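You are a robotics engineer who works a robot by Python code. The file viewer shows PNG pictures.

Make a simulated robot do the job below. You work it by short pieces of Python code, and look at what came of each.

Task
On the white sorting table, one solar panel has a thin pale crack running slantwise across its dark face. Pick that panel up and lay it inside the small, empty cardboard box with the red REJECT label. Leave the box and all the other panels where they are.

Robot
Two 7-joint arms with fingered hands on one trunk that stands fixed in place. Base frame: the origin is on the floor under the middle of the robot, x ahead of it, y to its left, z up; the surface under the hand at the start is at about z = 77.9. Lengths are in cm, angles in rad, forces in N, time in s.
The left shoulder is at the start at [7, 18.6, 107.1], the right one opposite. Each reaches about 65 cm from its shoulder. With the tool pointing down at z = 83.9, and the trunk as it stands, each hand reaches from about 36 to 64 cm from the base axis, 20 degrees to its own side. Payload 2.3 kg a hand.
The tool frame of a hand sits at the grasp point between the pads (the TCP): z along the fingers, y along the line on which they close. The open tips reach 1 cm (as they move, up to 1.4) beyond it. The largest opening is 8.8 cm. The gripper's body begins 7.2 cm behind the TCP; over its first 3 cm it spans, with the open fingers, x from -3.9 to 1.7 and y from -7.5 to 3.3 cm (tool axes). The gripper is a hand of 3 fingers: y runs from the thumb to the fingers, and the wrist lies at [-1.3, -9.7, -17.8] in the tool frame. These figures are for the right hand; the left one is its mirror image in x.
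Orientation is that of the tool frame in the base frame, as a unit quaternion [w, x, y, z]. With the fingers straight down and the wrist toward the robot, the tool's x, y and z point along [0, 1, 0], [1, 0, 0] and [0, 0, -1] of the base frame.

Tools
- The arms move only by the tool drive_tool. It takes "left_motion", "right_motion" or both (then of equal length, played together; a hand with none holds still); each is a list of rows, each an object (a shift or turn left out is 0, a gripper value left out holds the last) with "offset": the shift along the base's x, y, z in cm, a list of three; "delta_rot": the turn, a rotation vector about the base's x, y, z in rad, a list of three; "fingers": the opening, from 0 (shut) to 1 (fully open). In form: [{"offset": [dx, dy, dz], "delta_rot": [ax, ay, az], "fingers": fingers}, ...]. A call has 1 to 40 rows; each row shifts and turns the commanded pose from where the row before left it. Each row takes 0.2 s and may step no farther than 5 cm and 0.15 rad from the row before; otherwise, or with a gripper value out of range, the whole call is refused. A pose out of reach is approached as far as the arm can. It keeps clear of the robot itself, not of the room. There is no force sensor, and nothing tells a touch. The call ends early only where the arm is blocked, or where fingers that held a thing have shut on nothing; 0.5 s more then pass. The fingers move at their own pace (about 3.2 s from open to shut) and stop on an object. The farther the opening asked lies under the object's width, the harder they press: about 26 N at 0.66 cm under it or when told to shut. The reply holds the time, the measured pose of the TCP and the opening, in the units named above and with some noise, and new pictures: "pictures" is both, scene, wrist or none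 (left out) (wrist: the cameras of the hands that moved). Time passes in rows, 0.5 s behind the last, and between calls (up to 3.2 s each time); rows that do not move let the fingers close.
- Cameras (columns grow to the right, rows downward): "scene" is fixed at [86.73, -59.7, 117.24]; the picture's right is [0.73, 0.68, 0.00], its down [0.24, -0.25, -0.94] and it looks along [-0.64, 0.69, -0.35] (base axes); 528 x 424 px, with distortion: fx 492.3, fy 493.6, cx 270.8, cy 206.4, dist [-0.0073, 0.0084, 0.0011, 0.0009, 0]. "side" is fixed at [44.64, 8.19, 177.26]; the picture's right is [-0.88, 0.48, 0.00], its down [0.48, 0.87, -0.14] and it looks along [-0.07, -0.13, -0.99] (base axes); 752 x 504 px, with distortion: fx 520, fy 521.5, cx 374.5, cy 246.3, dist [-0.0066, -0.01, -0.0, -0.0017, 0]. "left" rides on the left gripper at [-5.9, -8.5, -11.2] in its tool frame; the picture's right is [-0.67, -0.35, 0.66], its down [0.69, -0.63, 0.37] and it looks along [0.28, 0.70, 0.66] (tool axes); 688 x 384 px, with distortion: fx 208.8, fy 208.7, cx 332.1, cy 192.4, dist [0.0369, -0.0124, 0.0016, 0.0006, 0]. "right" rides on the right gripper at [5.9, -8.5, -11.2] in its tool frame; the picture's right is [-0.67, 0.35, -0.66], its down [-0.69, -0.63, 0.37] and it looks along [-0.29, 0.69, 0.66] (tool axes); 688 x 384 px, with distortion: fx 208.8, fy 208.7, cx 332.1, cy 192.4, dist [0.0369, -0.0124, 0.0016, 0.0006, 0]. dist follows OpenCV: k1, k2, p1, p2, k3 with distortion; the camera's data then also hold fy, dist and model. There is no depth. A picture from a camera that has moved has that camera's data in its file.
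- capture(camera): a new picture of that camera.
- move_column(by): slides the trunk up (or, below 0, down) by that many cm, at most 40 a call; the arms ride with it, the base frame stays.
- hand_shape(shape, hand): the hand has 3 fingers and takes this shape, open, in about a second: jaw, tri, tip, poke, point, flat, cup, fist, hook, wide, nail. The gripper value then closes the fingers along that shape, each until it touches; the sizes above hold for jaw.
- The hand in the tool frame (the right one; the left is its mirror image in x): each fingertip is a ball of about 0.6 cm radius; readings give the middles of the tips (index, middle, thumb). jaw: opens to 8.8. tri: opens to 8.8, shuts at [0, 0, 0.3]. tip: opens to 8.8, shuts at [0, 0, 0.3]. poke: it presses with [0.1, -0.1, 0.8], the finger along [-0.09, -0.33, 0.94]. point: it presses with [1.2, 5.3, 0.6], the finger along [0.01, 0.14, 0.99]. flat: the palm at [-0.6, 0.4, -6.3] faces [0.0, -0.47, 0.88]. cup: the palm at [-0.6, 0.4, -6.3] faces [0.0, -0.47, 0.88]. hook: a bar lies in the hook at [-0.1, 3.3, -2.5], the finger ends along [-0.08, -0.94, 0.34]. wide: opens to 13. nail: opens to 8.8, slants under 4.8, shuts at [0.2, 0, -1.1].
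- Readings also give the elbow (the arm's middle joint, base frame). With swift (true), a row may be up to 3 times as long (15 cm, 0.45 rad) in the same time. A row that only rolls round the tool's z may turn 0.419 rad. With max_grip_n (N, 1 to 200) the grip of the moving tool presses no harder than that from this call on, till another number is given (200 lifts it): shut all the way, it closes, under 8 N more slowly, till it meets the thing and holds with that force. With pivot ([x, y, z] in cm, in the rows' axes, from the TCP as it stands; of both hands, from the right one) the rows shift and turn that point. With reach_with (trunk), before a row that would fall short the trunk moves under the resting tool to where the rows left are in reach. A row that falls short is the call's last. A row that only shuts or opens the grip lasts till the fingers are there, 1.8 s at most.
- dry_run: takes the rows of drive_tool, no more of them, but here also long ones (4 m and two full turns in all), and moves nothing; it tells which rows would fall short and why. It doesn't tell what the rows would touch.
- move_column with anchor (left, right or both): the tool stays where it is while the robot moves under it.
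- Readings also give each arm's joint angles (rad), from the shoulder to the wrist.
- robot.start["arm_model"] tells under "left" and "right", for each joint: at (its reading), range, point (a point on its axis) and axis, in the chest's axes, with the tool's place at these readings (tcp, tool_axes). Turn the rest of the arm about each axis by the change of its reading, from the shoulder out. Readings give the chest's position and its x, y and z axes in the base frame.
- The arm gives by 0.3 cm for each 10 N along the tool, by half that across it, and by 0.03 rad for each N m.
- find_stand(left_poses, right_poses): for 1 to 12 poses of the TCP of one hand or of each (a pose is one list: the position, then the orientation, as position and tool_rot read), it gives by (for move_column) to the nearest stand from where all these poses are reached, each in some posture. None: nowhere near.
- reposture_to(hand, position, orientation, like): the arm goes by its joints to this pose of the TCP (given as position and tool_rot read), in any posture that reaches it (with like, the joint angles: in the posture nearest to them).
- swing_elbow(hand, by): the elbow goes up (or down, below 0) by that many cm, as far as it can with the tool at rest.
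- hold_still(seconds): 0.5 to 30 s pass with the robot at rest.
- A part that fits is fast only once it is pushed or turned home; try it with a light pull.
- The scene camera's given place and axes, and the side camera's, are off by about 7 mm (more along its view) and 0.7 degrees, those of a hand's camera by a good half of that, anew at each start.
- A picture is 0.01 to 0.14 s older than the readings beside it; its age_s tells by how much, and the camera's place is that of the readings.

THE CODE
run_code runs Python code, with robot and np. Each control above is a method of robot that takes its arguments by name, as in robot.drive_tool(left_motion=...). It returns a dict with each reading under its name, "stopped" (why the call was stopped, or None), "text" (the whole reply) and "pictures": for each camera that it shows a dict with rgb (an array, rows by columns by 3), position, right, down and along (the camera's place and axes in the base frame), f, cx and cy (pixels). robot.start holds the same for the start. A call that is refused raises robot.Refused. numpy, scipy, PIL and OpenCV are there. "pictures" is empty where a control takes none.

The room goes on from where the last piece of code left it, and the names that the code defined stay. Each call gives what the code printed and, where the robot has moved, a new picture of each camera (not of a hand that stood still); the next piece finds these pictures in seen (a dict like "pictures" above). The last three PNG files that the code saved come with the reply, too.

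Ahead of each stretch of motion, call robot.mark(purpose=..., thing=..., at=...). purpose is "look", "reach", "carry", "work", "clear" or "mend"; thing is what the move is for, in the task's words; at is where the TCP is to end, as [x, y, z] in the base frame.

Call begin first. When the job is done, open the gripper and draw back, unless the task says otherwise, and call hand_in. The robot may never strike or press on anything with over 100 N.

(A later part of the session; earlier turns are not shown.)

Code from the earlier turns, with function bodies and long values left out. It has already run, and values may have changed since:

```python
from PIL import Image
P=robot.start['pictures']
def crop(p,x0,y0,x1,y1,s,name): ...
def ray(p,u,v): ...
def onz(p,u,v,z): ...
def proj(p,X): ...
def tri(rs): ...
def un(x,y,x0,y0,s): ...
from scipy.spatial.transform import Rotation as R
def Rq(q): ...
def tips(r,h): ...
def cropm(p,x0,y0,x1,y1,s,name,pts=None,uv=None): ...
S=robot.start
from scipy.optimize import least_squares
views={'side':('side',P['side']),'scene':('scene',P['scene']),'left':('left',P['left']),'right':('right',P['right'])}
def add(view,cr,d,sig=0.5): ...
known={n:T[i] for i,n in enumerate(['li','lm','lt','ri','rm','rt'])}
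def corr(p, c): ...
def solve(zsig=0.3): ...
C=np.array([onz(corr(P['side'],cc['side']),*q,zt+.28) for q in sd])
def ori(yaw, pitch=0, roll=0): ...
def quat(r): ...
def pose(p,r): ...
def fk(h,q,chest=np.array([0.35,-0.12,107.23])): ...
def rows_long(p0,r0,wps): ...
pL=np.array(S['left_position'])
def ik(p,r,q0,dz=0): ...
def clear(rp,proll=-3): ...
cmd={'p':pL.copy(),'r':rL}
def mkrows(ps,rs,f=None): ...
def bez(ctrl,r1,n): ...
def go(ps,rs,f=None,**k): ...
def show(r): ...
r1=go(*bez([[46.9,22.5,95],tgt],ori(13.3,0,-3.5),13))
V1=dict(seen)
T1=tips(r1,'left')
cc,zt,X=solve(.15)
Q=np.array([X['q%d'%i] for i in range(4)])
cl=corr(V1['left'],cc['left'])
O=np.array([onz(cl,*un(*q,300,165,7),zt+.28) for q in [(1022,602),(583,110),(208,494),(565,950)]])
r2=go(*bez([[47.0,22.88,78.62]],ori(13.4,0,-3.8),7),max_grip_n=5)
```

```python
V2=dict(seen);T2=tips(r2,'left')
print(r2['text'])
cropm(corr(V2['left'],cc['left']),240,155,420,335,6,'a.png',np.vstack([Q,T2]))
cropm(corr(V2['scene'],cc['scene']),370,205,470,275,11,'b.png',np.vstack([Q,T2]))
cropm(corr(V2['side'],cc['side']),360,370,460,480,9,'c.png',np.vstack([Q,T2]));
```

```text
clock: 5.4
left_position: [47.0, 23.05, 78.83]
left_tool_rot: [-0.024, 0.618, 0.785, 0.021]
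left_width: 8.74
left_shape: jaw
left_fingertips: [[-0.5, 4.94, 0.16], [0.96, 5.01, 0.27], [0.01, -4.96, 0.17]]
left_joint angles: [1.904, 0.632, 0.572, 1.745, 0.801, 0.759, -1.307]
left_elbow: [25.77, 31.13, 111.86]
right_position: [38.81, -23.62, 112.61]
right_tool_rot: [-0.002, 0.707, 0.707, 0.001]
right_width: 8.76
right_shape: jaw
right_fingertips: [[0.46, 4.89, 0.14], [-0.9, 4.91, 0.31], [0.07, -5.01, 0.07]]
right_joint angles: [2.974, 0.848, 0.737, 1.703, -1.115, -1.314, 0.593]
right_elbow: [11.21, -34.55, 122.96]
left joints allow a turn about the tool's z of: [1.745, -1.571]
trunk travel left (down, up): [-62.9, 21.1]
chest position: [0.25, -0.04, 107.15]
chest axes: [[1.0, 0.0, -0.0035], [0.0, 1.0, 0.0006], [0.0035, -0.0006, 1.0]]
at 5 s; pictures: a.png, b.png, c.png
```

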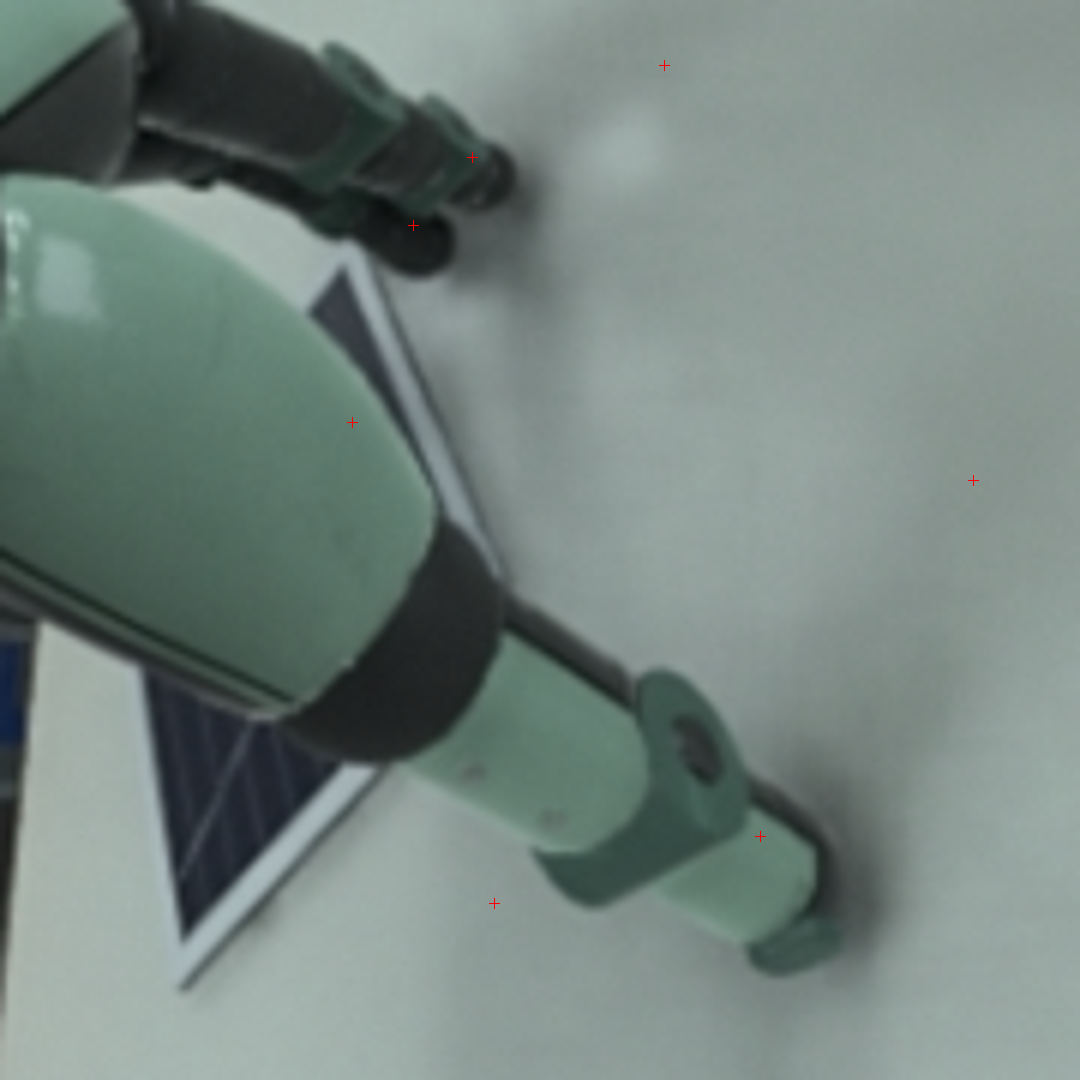

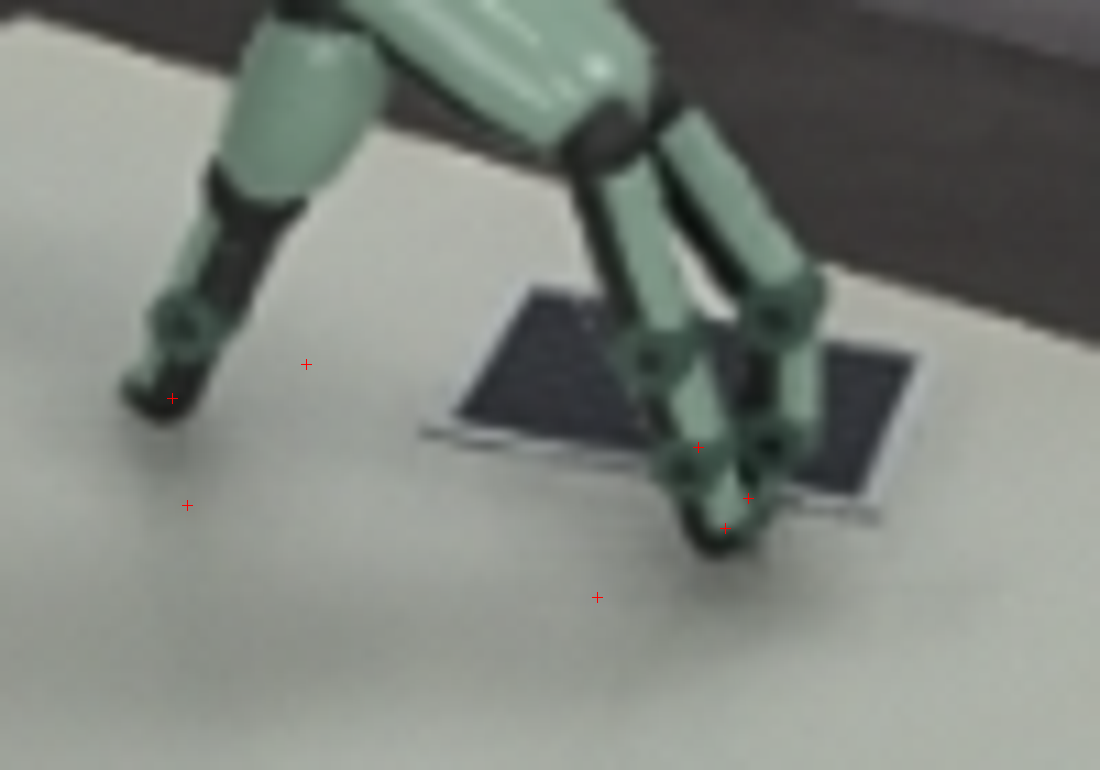

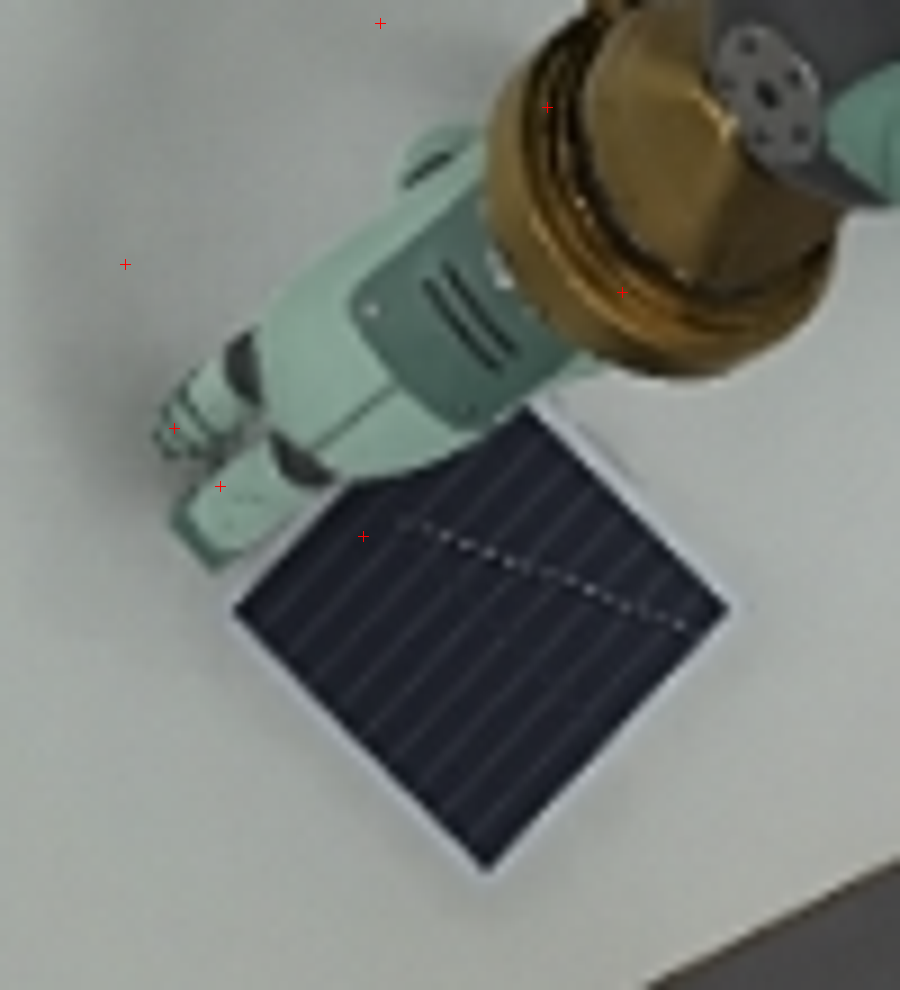

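```python
cs=corr(V2['side'],cc['side']);cl=corr(V2['left'],cc['left']);ce=corr(V2['scene'],cc['scene'])
Qn=np.array([onz(cs,*un(*q,360,370,9),78.24) for q in [(733,607),(487,876),(229,609)]]);print(Qn,(Qn[0]+Qn[2])/2)
for a,b in((0,1),(2,1)):d=Qn[b]-Qn[a];print(np.degrees(np.arctan2(d[1],d[0])),np.linalg.norm(d))
Ql=np.array([onz(cl,*un(*q,240,155,6),78.24) for q in [(184,945),(345,262)]]);print(Ql,Ql.mean(0))
Qe=np.array([onz(ce,*un(*q,370,205,11),78.24) for q in [(451,415),(531,286),(921,354),(863,497)]]);print(Qe,Qe.mean(0))
c=robot.capture(camera='side');print(c.get('clock'))
a=cropm(c['pictures']['side'],360,370,550,490,5,None);b=cropm(P['side'],360,370,550,490,5,None)
Image.fromarray(np.vstack([a,b])).save('a.png')
print(np.array(V2['left']['position']),np.array(r2['left_position'])+Rq(r2['left_tool_rot']).apply([-5.9,-8.5,-11.2]))
```

```text
[[43.73 32.37 78.24]
 [50.64 34.46 78.24]
 [52.68 27.44 78.24]] [48.2  29.9  78.24]
16.85589717705281 7.218749196320257
106.17791473835727 7.314484643755175
[[43.74 32.11 78.24]
 [52.48 27.26 78.24]] [48.11 29.69 78.24]
[[45.75 25.64 78.24]
 [43.84 32.26 78.24]
 [50.68 34.36 78.24]
 [52.71 27.5  78.24]] [48.24 29.94 78.24]
None
[39.94 14.76 89.4 ] [40.25 14.63 89.6 ]
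at 5 s; pictures: a.png
```

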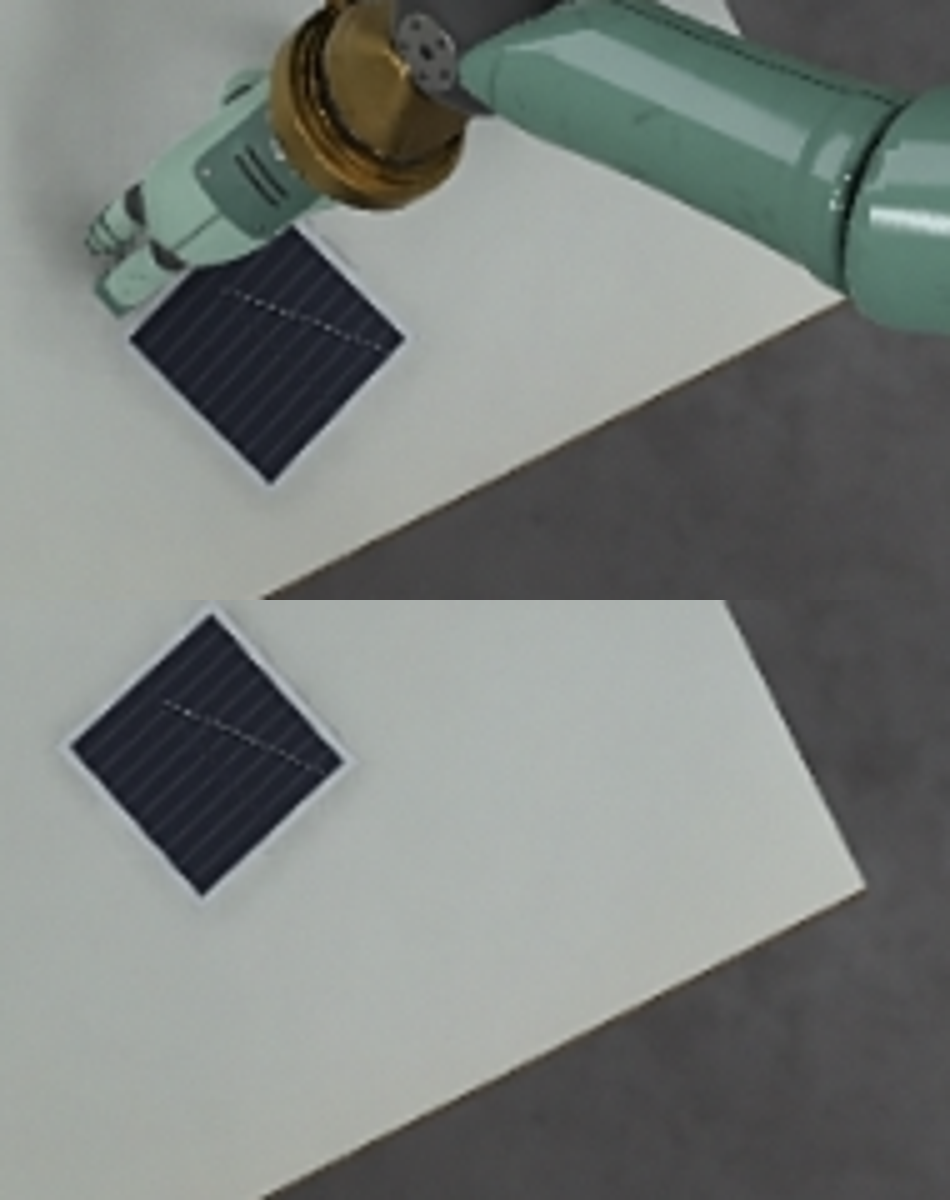

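```python
def camM(p): return np.stack([p['right'],p['down'],p['along']],1)
Rtc=R.concatenate([Rq(S['left_tool_rot']).inv()*R.from_matrix(camM(P['left'])),Rq(r1['left_tool_rot']).inv()*R.from_matrix(camM(V1['left']))])
print(np.degrees((Rtc[0]*Rtc[1].inv()).as_rotvec()))
ptc=Rq(S['left_tool_rot']).inv().apply(P['left']['position']-pL);Rtc=Rtc[0];print(ptc)
def tcp_from(p):
    r=R.from_matrix(camM(p))*Rtc.inv();return np.array(p['position'])-r.apply(ptc),r
for p in (V1['left'],V2['left'],robot.capture(camera='left')['pictures']['left'],robot.capture(camera='left')['pictures']['left']):
    a,b=tcp_from(p);print(a,np.degrees((b*cmd['r'].inv()).as_rotvec()),(a+b.apply(r2['left_fingertips']))[:,2])
```

```text
[-0.18 -0.14  0.14]
[ -5.81  -8.54 -11.25]
[46.93 23.18 82.96] [-0.07 -0.09 -0.26] [82.77 82.76 82.78]
[46.75 23.12 78.58] [ 0.   -0.17  0.11] [78.4  78.39 78.39]
[46.75 23.12 78.58] [ 0.   -0.17  0.11] [78.4  78.39 78.39]
[46.75 23.12 78.58] [ 0.   -0.17  0.11] [78.4  78.39 78.39]
at 5 s; pictures: none, as the robot has not moved
```

```python
pc=np.array([48.21,29.91]);
robot.mark(purpose='mend',thing='cracked solar panel',at=[48.24,29.8,79.8])
r3=go(*bez([[47.0,22.88,82.0],[48.27,29.68,82.0],[48.27,29.68,79.8]],ori(16.5,0,-3.8),9))
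```

```text
stopped None t 7.5 pos [48.24, 29.93, 79.69] cmd [48.27 29.68 79.8 ] rot err deg [-0.16 -0.25  0.01] w 8.76
 tips [[-0.5, 4.94, 0.16], [0.96, 5.01, 0.27], [0.01, -4.96, 0.17]] base [[53.12, 30.86, 79.52], [52.77, 32.29, 79.5], [43.48, 28.54, 79.5]] q [1.969, 0.749, 0.482, 1.6, 0.937, 0.597, -1.534] chest [0.38, 0.01, 107.01]
at 8 s; pictures: scene, left, side
```

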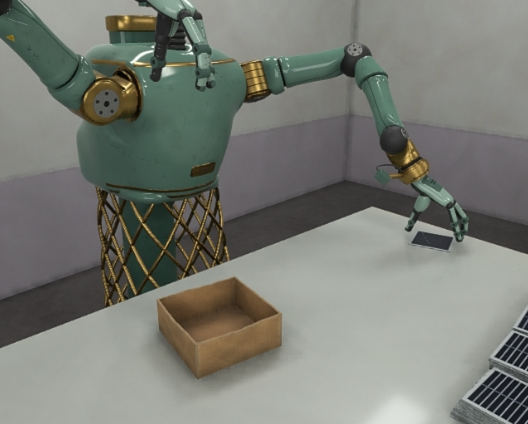

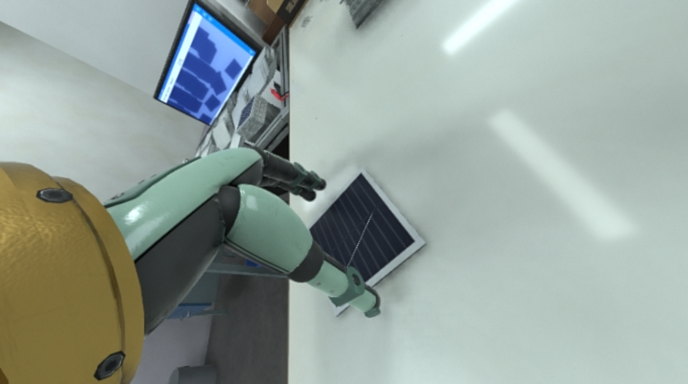

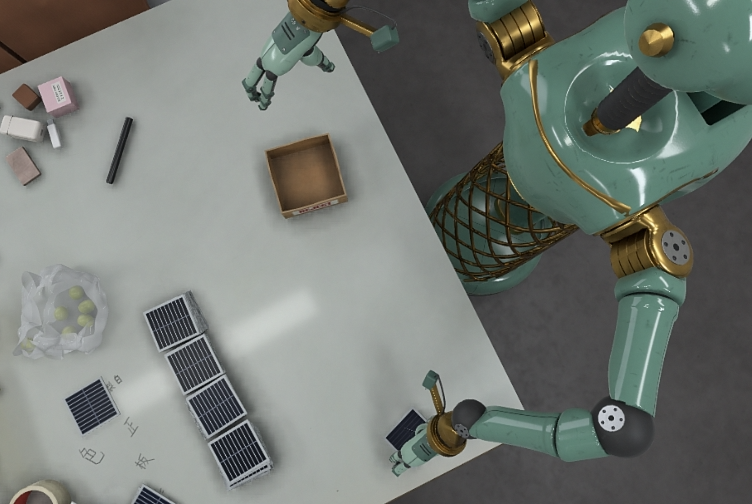

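```python
V3=dict(seen);T3=tips(r3,'left')
a3,b3=tcp_from(V3['left']);print(a3,np.degrees((b3*cmd['r'].inv()).as_rotvec()))
def sq(c,yaw,hx,hy,z):
    return np.array([np.r_[c,z]+R.from_euler('z',yaw,degrees=True).apply([sx*hx,sy*hy,0]) for sx,sy in((-1,-1),(-1,1),(1,1),(1,-1))])
Qn=sq(pc,16.5,3.56,3.62,78.24)
Tc=a3+b3.apply(r3['left_fingertips'])
cropm(corr(V3['left'],cc['left']),290,160,435,325,7,'a.png',np.vstack([Qn,Tc]))
cropm(corr(V3['scene'],cc['scene']),395,205,480,265,12,'b.png',np.vstack([Qn,T3]));
```

```text
[48.12 30.01 79.72] [0.   0.07 0.14]
at 8 s; pictures: a.png, b.png
```

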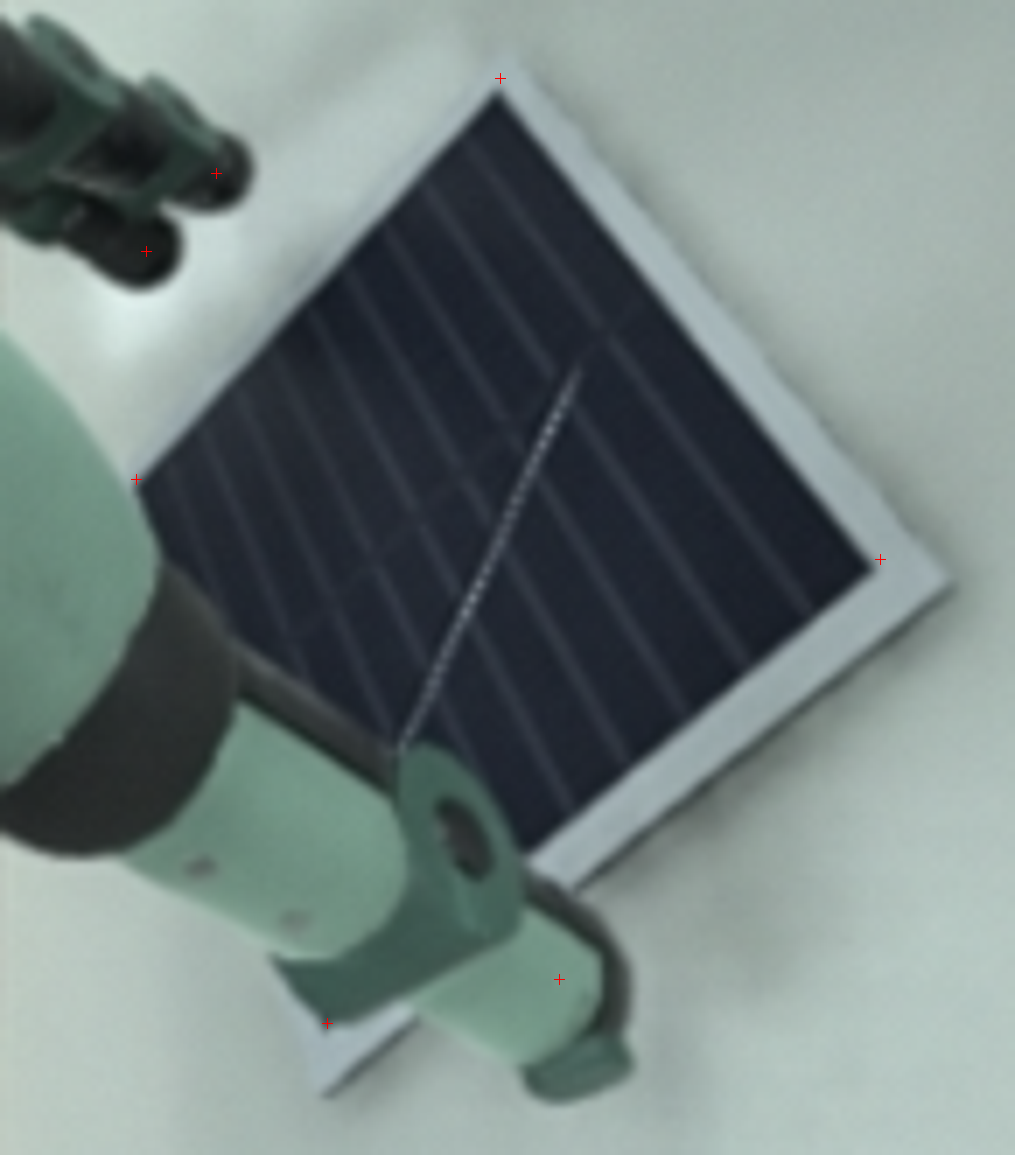

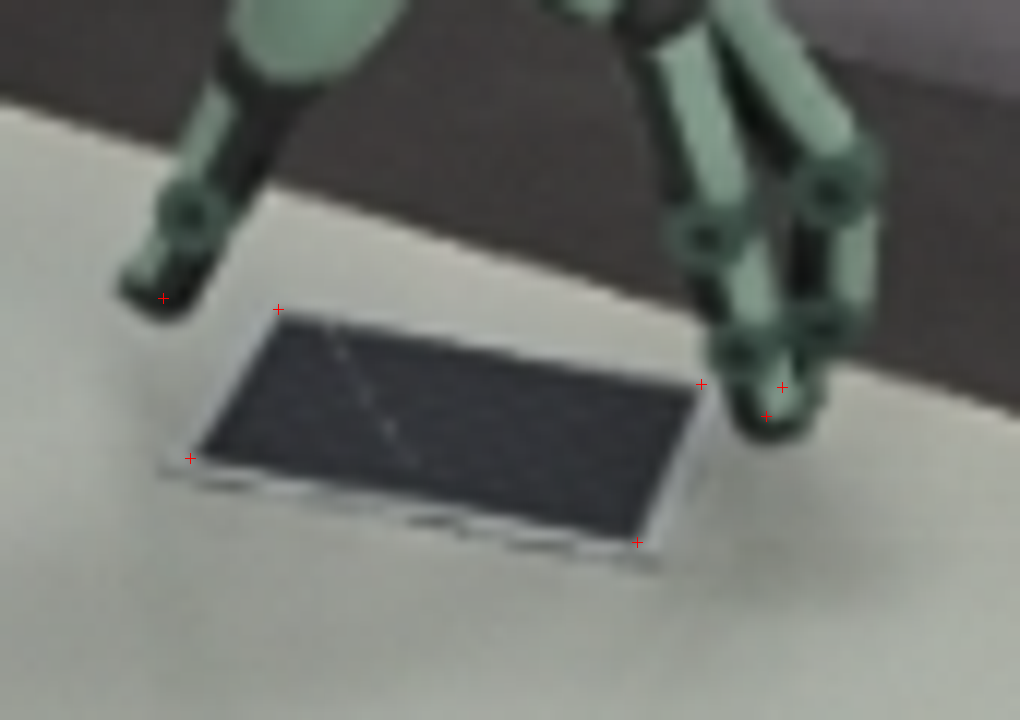

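```python
def locate(p,uvs,Xs,r=None):
    p=dict(p)
    a,b=tcp_from(p)
    if r is not None:
        b=r;M=(b*Rtc).as_matrix();p['right'],p['down'],p['along']=M.T
    def f(t):
        p['position']=t+b.apply(ptc);return (proj(corr(p,cc['left']),np.array(Xs))-np.array(uvs)).ravel()
    s=least_squares(f,a);return s.x,s.fun
e=R.from_rotvec(np.radians([-.05,-.15,0]))
print(locate(V1['left'],[un(*q,300,165,7) for q in[(952,592),(231,499),(575,149)]],Q[[0,2,3]],e*ori(13.3,0,-3.5)),'cmd 46.98 22.96 83')
print(locate(V2['left'],[un(*q,240,155,6) for q in[(184,945),(345,262)]],Qn[[1,3]],e*ori(13.4,0,-3.8)),'cmd 47 22.88 78.62')
print(locate(V3['left'],[un(*q,290,160,7) for q in[(877,570),(134,487),(497,90)]],Qn[[0,2,3]],e*ori(16.5,0,-3.8)),'cmd',cmd['p'])
```

```text
(array([46.9 , 23.18, 82.98]), array([-0.04,  0.1 ,  0.  , -0.13,  0.05, -0.02])) cmd 46.98 22.96 83
(array([46.71, 23.11, 78.75]), array([ 0.09,  0.02, -0.11, -0.02])) cmd 47 22.88 78.62
(array([48.19, 29.93, 79.75]), array([-0.13,  0.01,  0.04,  0.2 ,  0.15, -0.2 ])) cmd [48.27 29.68 79.8 ]
at 8 s; pictures: none, as the robot has not moved
```

```python
robot.mark(purpose='reach',thing='cracked solar panel',at=[48.24,29.85,78.7])
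ps,rs=bez([[48.33,29.62,78.66]],ori(16.5,0,-3.8),4)
r4=go(ps+[ps[-1]]*2,rs+[rs[-1]]*2,[1,1,1,1,1,0],max_grip_n=6)
```

```text
stopped None t 10.2 pos [48.2, 29.75, 78.84] cmd [48.33 29.62 78.66] rot err deg [-0.   -0.22  0.01] w 6.97
 tips [[-0.46, 4.24, 0.26], [0.93, 4.06, 0.26], [-0.05, -4.12, 0.29]] base [[52.39, 30.53, 78.57], [51.82, 31.81, 78.66], [44.26, 28.55, 78.53]] q [1.923, 0.737, 0.494, 1.573, 0.904, 0.588, -1.501] chest [0.33, -0.11, 107.01]
at 10 s; pictures: scene, left, side
```

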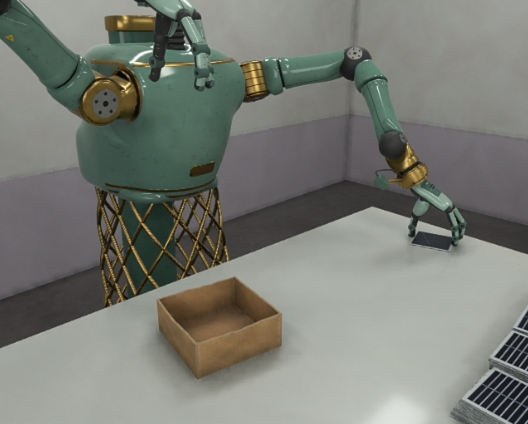

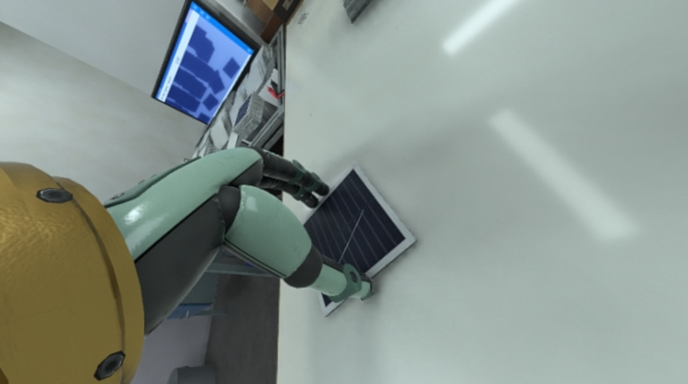

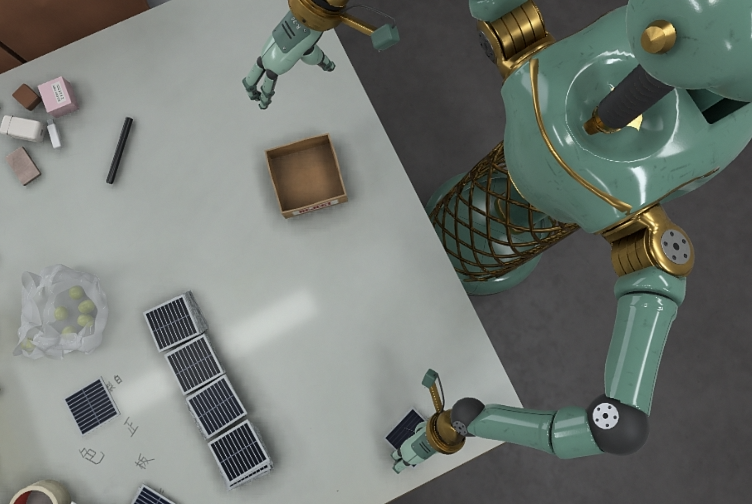

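```python
V4=dict(seen);print(r4['text'])
a4,b4=tcp_from(V4['left']);print(a4,np.degrees((b4*cmd['r'].inv()).as_rotvec()))
cropm(corr(V4['left'],cc['left']),285,155,430,320,7,'a.png',np.vstack([Qn,a4+b4.apply(r4['left_fingertips'])]))
cropm(corr(V4['scene'],cc['scene']),395,205,480,265,12,'b.png',np.vstack([Qn,tips(r4,'left')]));
print(robot.dry_run(left_motion=[{}])['text'])
```

```text
clock: 10.2
left_position: [48.2, 29.75, 78.84]
left_tool_rot: [-0.025, 0.598, 0.801, 0.021]
left_width: 6.97
left_shape: jaw
left_fingertips: [[-0.46, 4.24, 0.26], [0.93, 4.06, 0.26], [-0.05, -4.12, 0.29]]
left_joint angles: [1.923, 0.737, 0.494, 1.573, 0.904, 0.588, -1.501]
left_elbow: [24.4, 33.18, 111.53]
right_position: [38.84, -23.7, 112.65]
right_tool_rot: [-0.002, 0.707, 0.707, 0.001]
right_width: 8.76
right_shape: jaw
right_fingertips: [[0.46, 4.89, 0.14], [-0.9, 4.91, 0.31], [0.07, -5.01, 0.07]]
right_joint angles: [2.971, 0.845, 0.737, 1.696, -1.114, -1.314, 0.59]
right_elbow: [11.39, -34.86, 123.02]
left joints allow a turn about the tool's z of: [1.396, -1.396]
trunk travel left (down, up): [-62.9, 21.1]
chest position: [0.33, -0.11, 107.01]
chest axes: [[1.0, 0.0001, -0.0027], [-0.0001, 1.0, 0.0008], [0.0027, -0.0008, 1.0]]
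[48.24 29.89 78.7 ] [ 0.03 -0.05  0.06]
every row is in reach
left fingertips at the last pose, as now bent (base frame): [[52.4, 30.6, 78.3], [51.9, 32.0, 78.4], [44.3, 28.7, 78.3]]
at 10 s; pictures: scene, side, a.png, b.png
```

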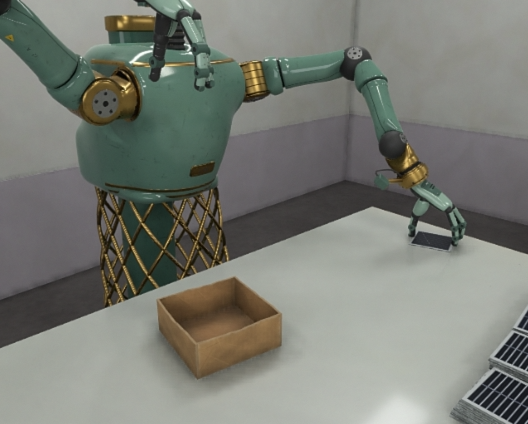

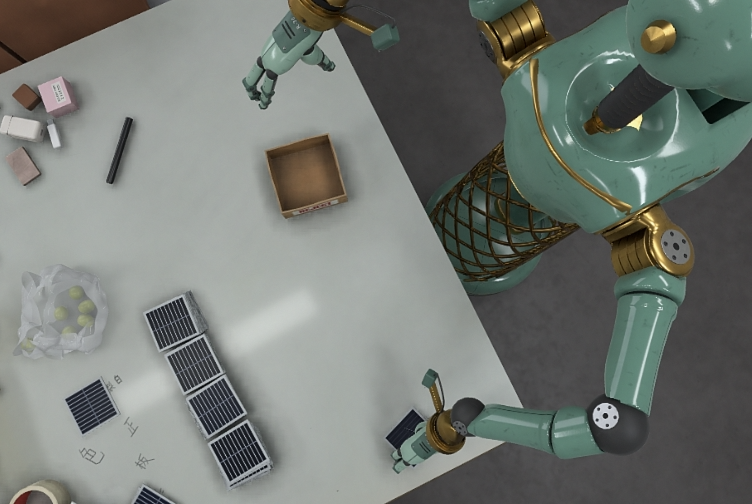

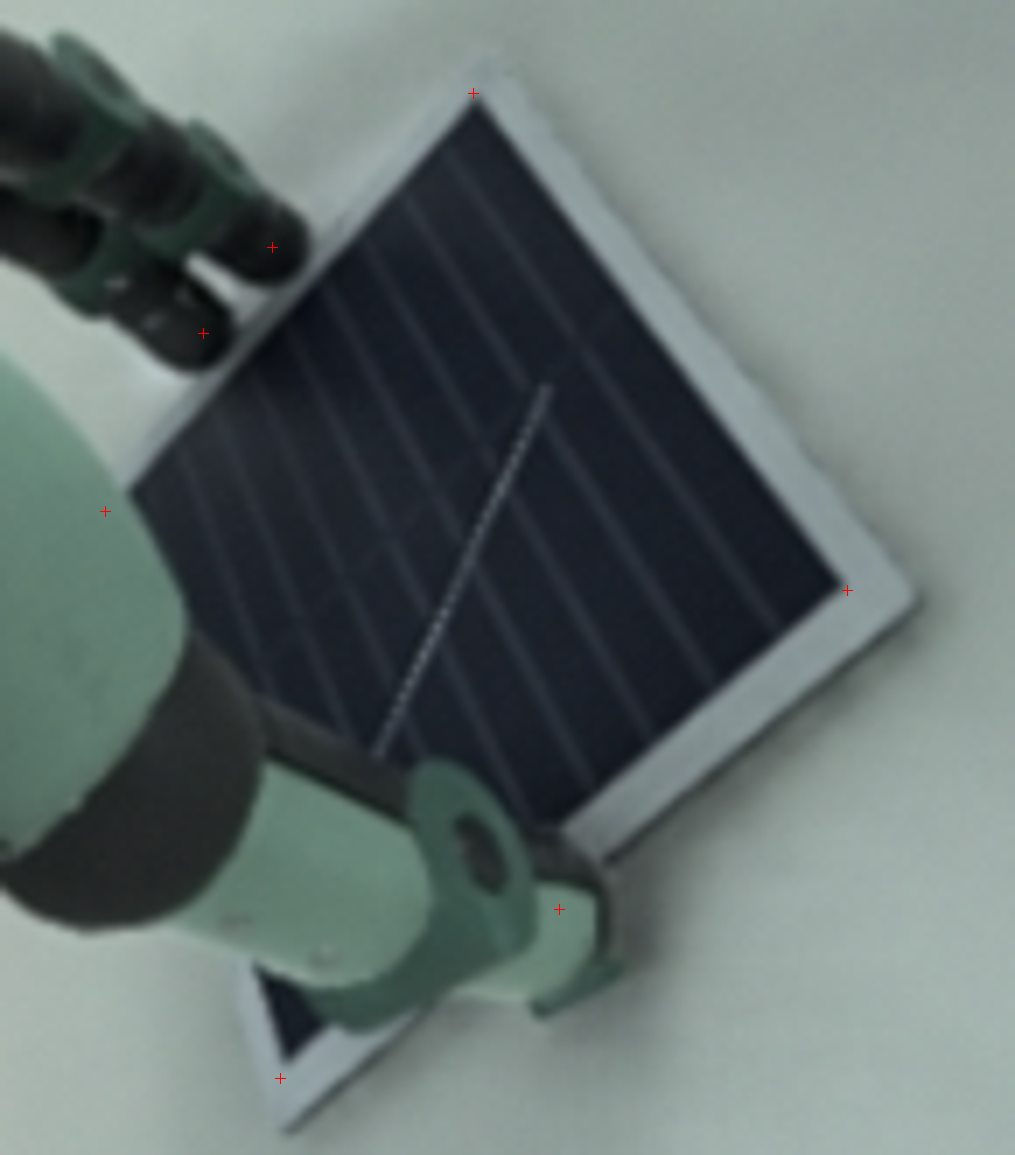

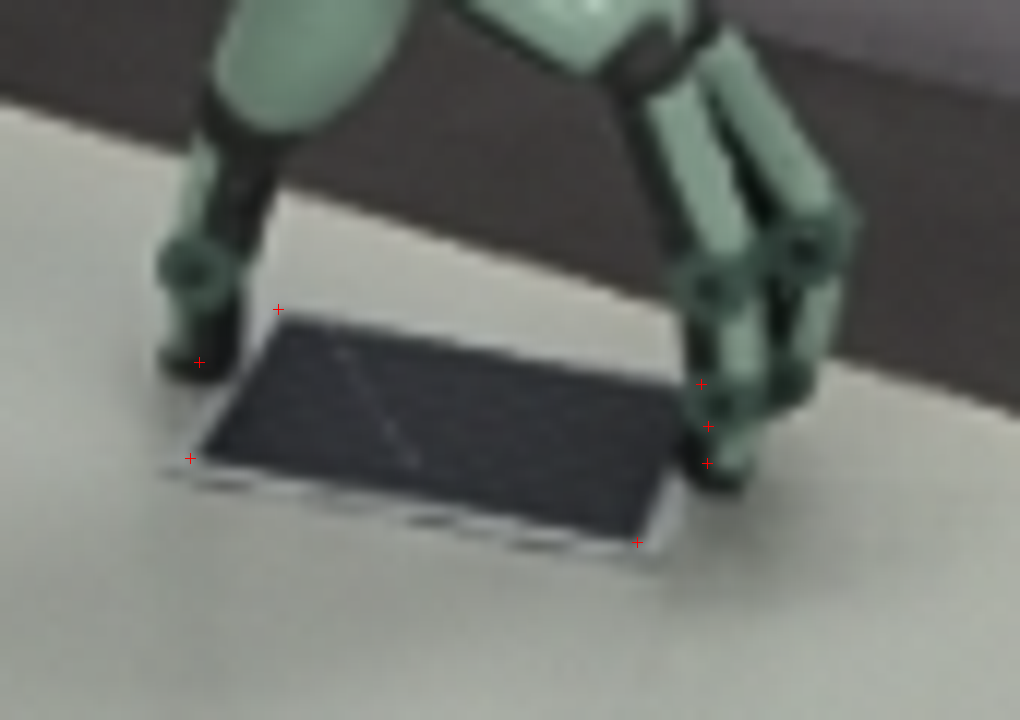

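```python
robot.mark(purpose='carry',thing='cracked solar panel',at=[42.33,-21.85,79.8])
r5=go(*bez([cmd['p']+[0,0,2.6]],cmd['r'],5))
```

```text
stopped stopped in row 4 (left hand): the held thing left the tool; the commanded pose is now the measured one t 11.2 pos [48.17, 29.91, 80.68] cmd [48.33 29.62 81.26] rot err deg [-0.07 -0.32  0.  ] w 5.58
 tips [[-0.44, 3.38, 0.26], [0.87, 3.37, 0.26], [-0.07, -3.12, 0.31]] base [[51.53, 30.47, 80.41], [51.15, 31.72, 80.49], [45.19, 28.98, 80.35]] q [2.014, 0.749, 0.463, 1.621, 0.97, 0.6, -1.555] chest [0.44, 0.01, 107.14]
at 11 s; pictures: scene, left, side
```

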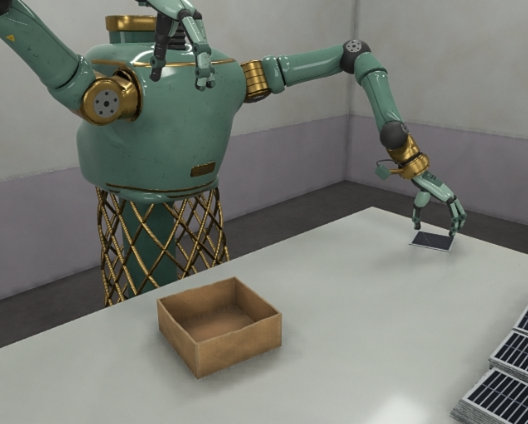

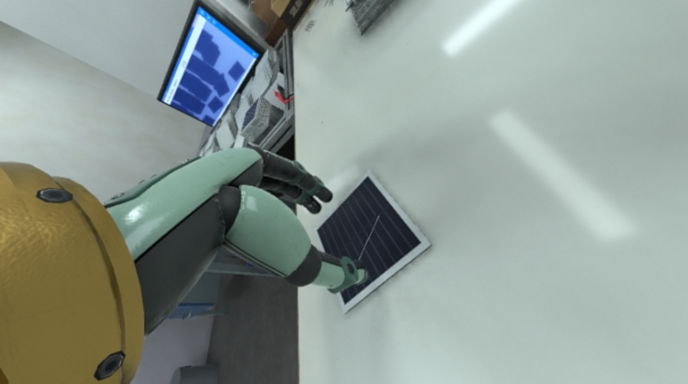

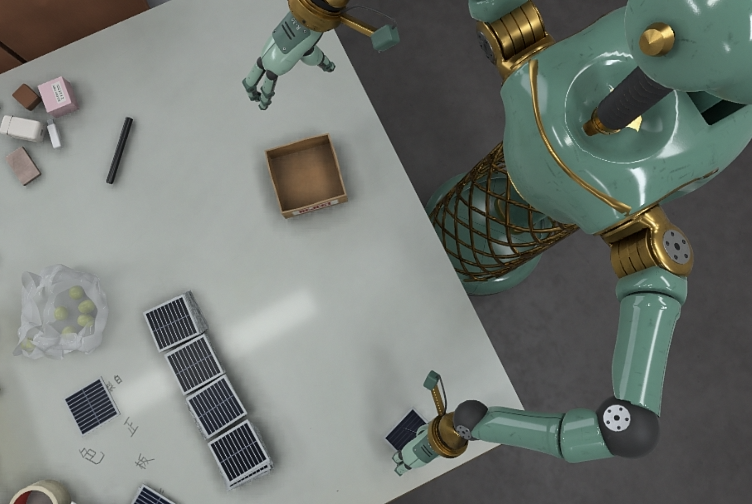

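```python
V5=dict(seen)
cmd['p']=np.array(r5['left_position']);cmd['r']=Rq(r5['left_tool_rot'])
print(robot.dry_run(left_motion=[{}])['text'])
from scipy.ndimage import map_coordinates
def profile(p,A,B,w=6):
    g=p['rgb'].astype(float).mean(2)
    uv=proj(p,np.linspace(A,B,60));t=uv[-1]-uv[0];t/=np.linalg.norm(t);n=np.array([-t[1],t[0]])
    m=(A+B)/2;dz=(proj(p,m-[0,0,.1])[0]-proj(p,m)[0])@n*10
    if dz<0:n=-n;dz=-dz
    s=np.arange(-w,w+.1,.5)
    print('px per cm of height',round(dz,1));print([int(map_coordinates(g,[(uv+k*n)[:,1],(uv+k*n)[:,0]],order=1).mean()) for k in s])
c3=corr(V3['left'],cc['left'])
o0,o1,o3=[onz(c3,*un(*q,290,160,7),78.2) for q in[(952,578),(326,1092),(506,48)]]
profile(c3,o0+(o1-o0)*.05,o0+(o1-o0)*.45)
profile(c3,o0+(o3-o0)*.05,o0+(o3-o0)*.5)
im=cropm(V4['left'],345,160,425,285,9,None).astype(float)
Image.fromarray(np.clip((im-90)*3,0,255).astype('uint8')).save('a.png')
cropm(V5['left'],285,155,440,320,7,'b.png');
```

```text
every row is in reach
left fingertips at the last pose, as now bent (base frame): [[49.2, 29.7, 80.4], [48.5, 30.9, 80.5], [47.2, 29.6, 80.4]]
px per cm of height 6.8
[166, 167, 166, 165, 165, 165, 165, 165, 165, 164, 156, 140, 117, 97, 87, 91, 101, 110, 117, 120, 122, 125, 127, 131, 134]
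px per cm of height 3.3
[141, 159, 169, 172, 172, 172, 172, 172, 172, 170, 165, 157, 149, 145, 145, 146, 149, 151, 153, 155, 157, 160, 162, 164, 165]
at 13 s; pictures: scene, left, side, a.png, b.png
```

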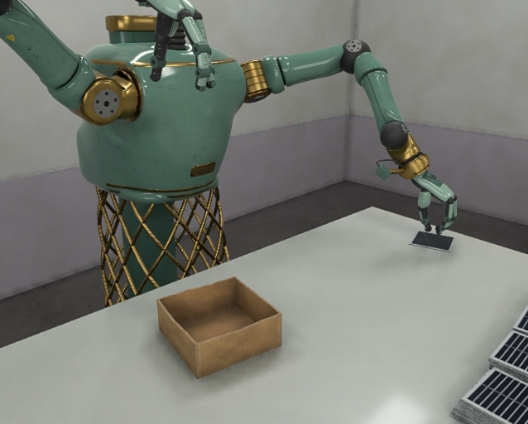

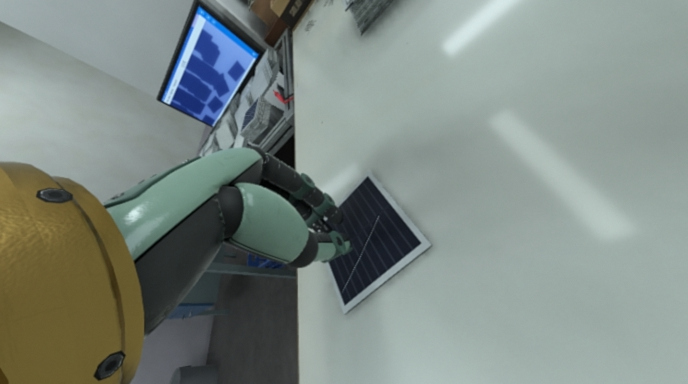

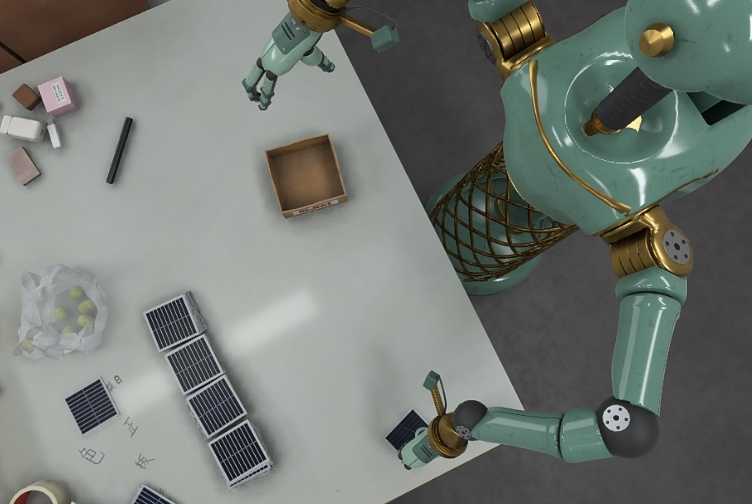

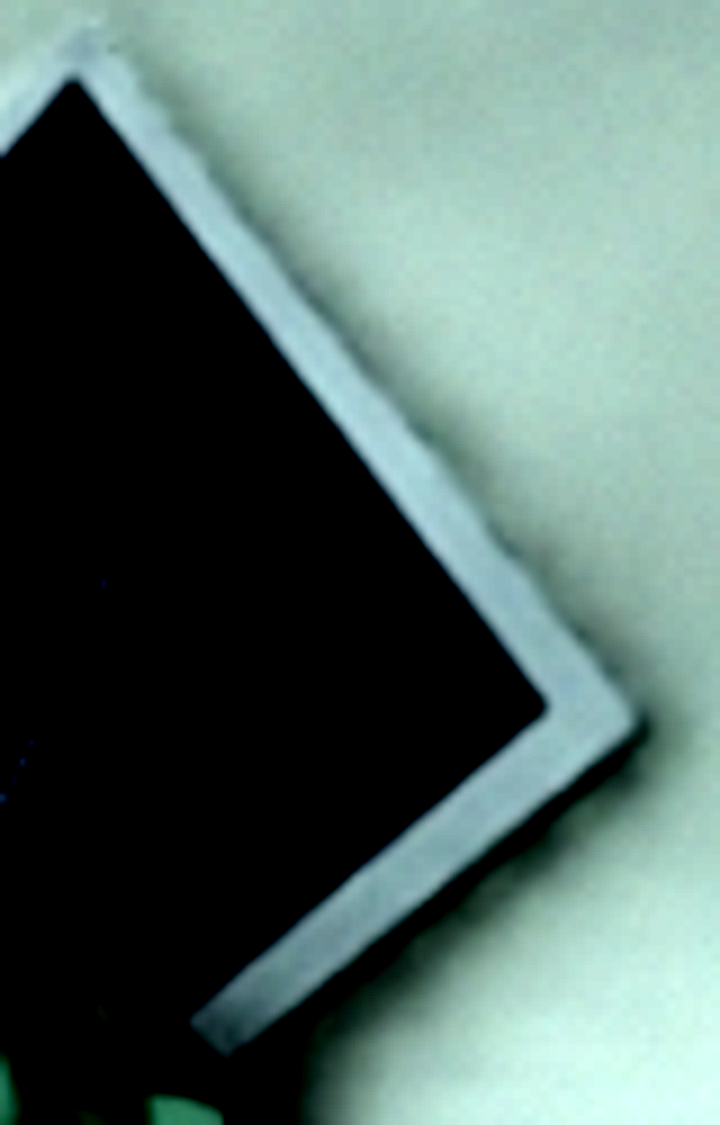

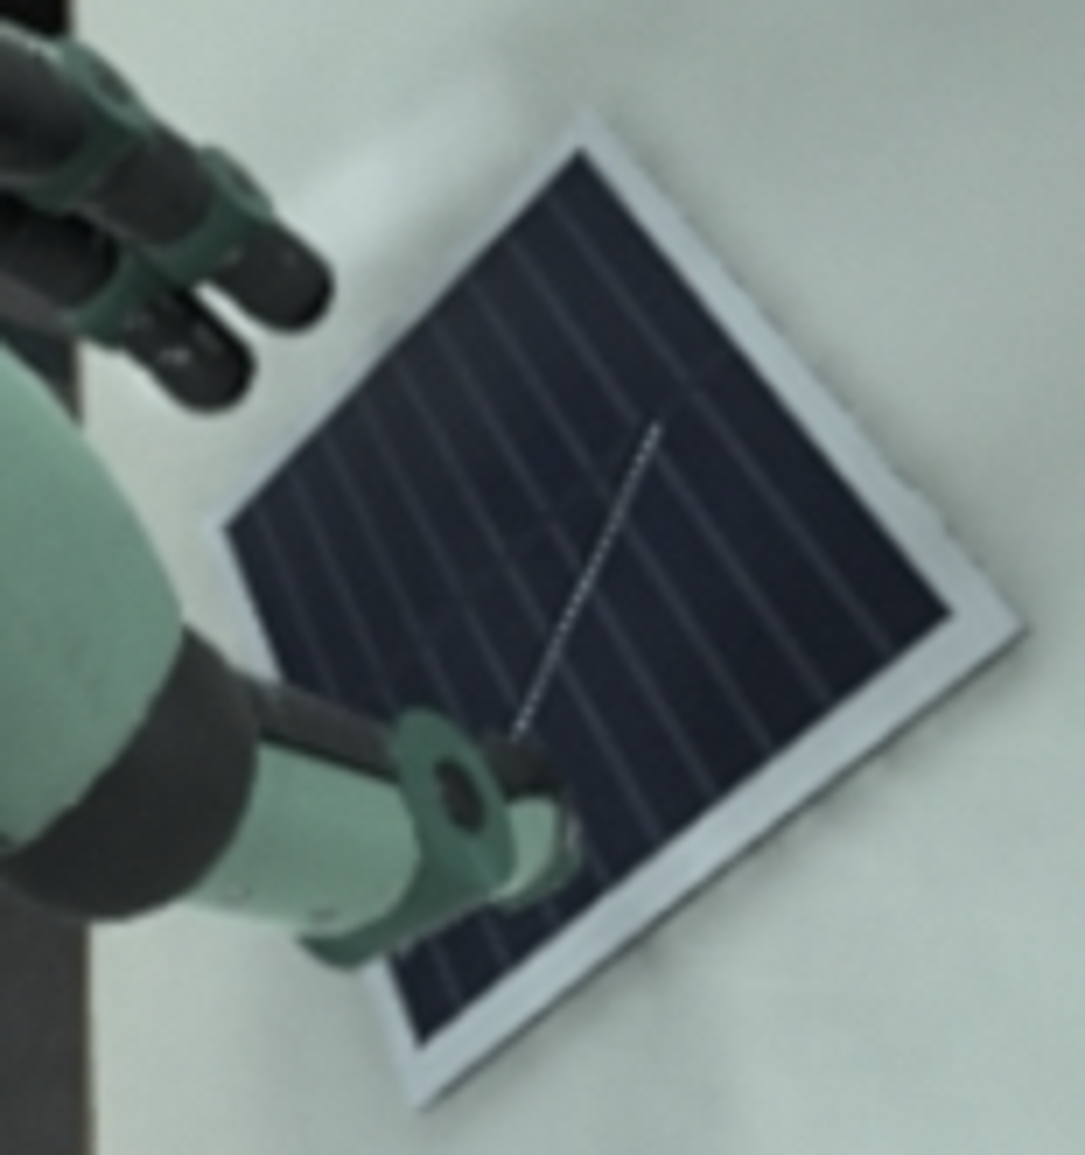

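```python
def edge_pts(p,corners,rng):
    # sub-pixel points on the four edges of the dark face
    g=p['rgb'].astype(float).mean(2);out=[];cen=proj(p,corners.mean(0))[0]
    for i in range(4):
        A,B=corners[i],corners[(i+1)%4]
        for t in np.linspace(.04,.96,40):
            if not any(a<=t<=b for a,b in rng[i]):continue
            u,u2=proj(p,np.array([A+(B-A)*t,A+(B-A)*(t+.01)]));d=(u2-u)/np.linalg.norm(u2-u);n=np.array([-d[1],d[0]])
            if n@(u-cen)<0:n=-n
            s=np.arange(-4,4.01,.1);v=map_coordinates(g,[u[1]+s*n[1],u[0]+s*n[0]],order=3)
            gr=np.gradient(v);k=gr.argmax()
            if 8<k<72 and v[max(k-20,0)]<60 and v[min(k+15,80)]>95: out.append((i,u+s[k]*n))
    return out
def fit_panel(p,c0,yaw0,rng,free=False):
    p=corr(p,cc['left']);x=np.array([*c0,yaw0,78.24,0,0])
    def cor(x):
        b=np.array([[sx*3.56,sy*3.62,0] for sx,sy in((-1,-1),(-1,1),(1,1),(1,-1))])
        return (R.from_euler('z',x[2],degrees=True)*R.from_rotvec(np.radians([x[4],x[5],0]))).apply(b)+[x[0],x[1],x[3]]
    for it in range(3):
        E=edge_pts(p,cor(x),rng);D=[(i,)+ray(p,*u) for i,u in E]
        def f(x):
            c=cor(x);r=[]
            for i,o,d in D:
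                n=np.cross(c[i]-o,c[(i+1)%4]-o);r.append(209*d@n/np.linalg.norm(n))
            return np.r_[r,x[4:]*(.02 if free else 50)]
        s=least_squares(f,x,loss='cauchy',f_scale=.2);x=s.x
    return x,[sum(1 for e in E if e[0]==i) for i in range(4)],np.median(np.abs(s.fun))
rg=[[(0,.35),(.9,1)],[(0,.15),(.75,1)],[(0,.3),(.7,1)],[(0,1)]]
V6=dict(seen)
for n,V,c0,y0 in(('1',V1,[46.97,23.19],13.3),('3',V3,[48.15,30],16.5),('4',V4,[48.3,29.85],16),('5',V5,[48.3,29.9],16),('6',V6,[48.3,29.9],16)):
    a,b=tcp_from(V['left'])
    for fr in(False,True):
        x,k,m=fit_panel(V['left'],c0,y0,rg,fr);print(n,'tcp',a,'panel',x,'tcp-panel',a-x[[0,1,3]],k,round(m,2))
```

```text
1 tcp [46.93 23.18 82.96] panel [47.02 23.24 13.44 78.14  0.   -0.  ] tcp-panel [-0.09 -0.06  4.81] [14, 9, 24, 40] 0.01
1 tcp [46.93 23.18 82.96] panel [47.04 23.26 13.45 78.09  0.13 -0.41] tcp-panel [-0.11 -0.08  4.87] [14, 9, 24, 40] 0.01
3 tcp [48.12 30.01 79.72] panel [48.17 30.02 16.51 78.17  0.   -0.  ] tcp-panel [-0.05 -0.    1.55] [14, 8, 24, 40] 0.08
3 tcp [48.12 30.01 79.72] panel [48.22 30.06 16.49 78.07  0.24 -0.69] tcp-panel [-0.1  -0.05  1.65] [14, 8, 24, 40] 0.05
4 tcp [48.24 29.89 78.7 ] panel [48.33 29.99 16.36 78.06  0.   -0.  ] tcp-panel [-0.09 -0.1   0.64] [17, 4, 23, 40] 0.05
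4 tcp [48.24 29.89 78.7 ] panel [48.34 30.01 16.41 78.04  0.27 -0.11] tcp-panel [-0.1  -0.12  0.66] [17, 4, 23, 40] 0.04
5 tcp [48.12 30.   80.62] panel [48.29 30.02 16.07 78.1   0.   -0.  ] tcp-panel [-0.18 -0.02  2.52] [17, 13, 24, 40] 0.07
5 tcp [48.12 30.   80.62] panel [48.31 30.03 16.07 78.07  0.19 -0.13] tcp-panel [-0.19 -0.03  2.55] [17, 13, 24, 40] 0.01
6 tcp [48.15 30.01 80.58] panel [48.28 30.02 16.09 78.08  0.    0.  ] tcp-panel [-0.13 -0.01  2.5 ] [17, 6, 14, 40] 0.07
6 tcp [48.15 30.01 80.58] panel [48.29 30.03 16.13 78.07  0.3  -0.09] tcp-panel [-0.14 -0.02  2.51] [17, 5, 14, 40] 0.05
at 13 s; pictures: none, as the robot has not moved
```

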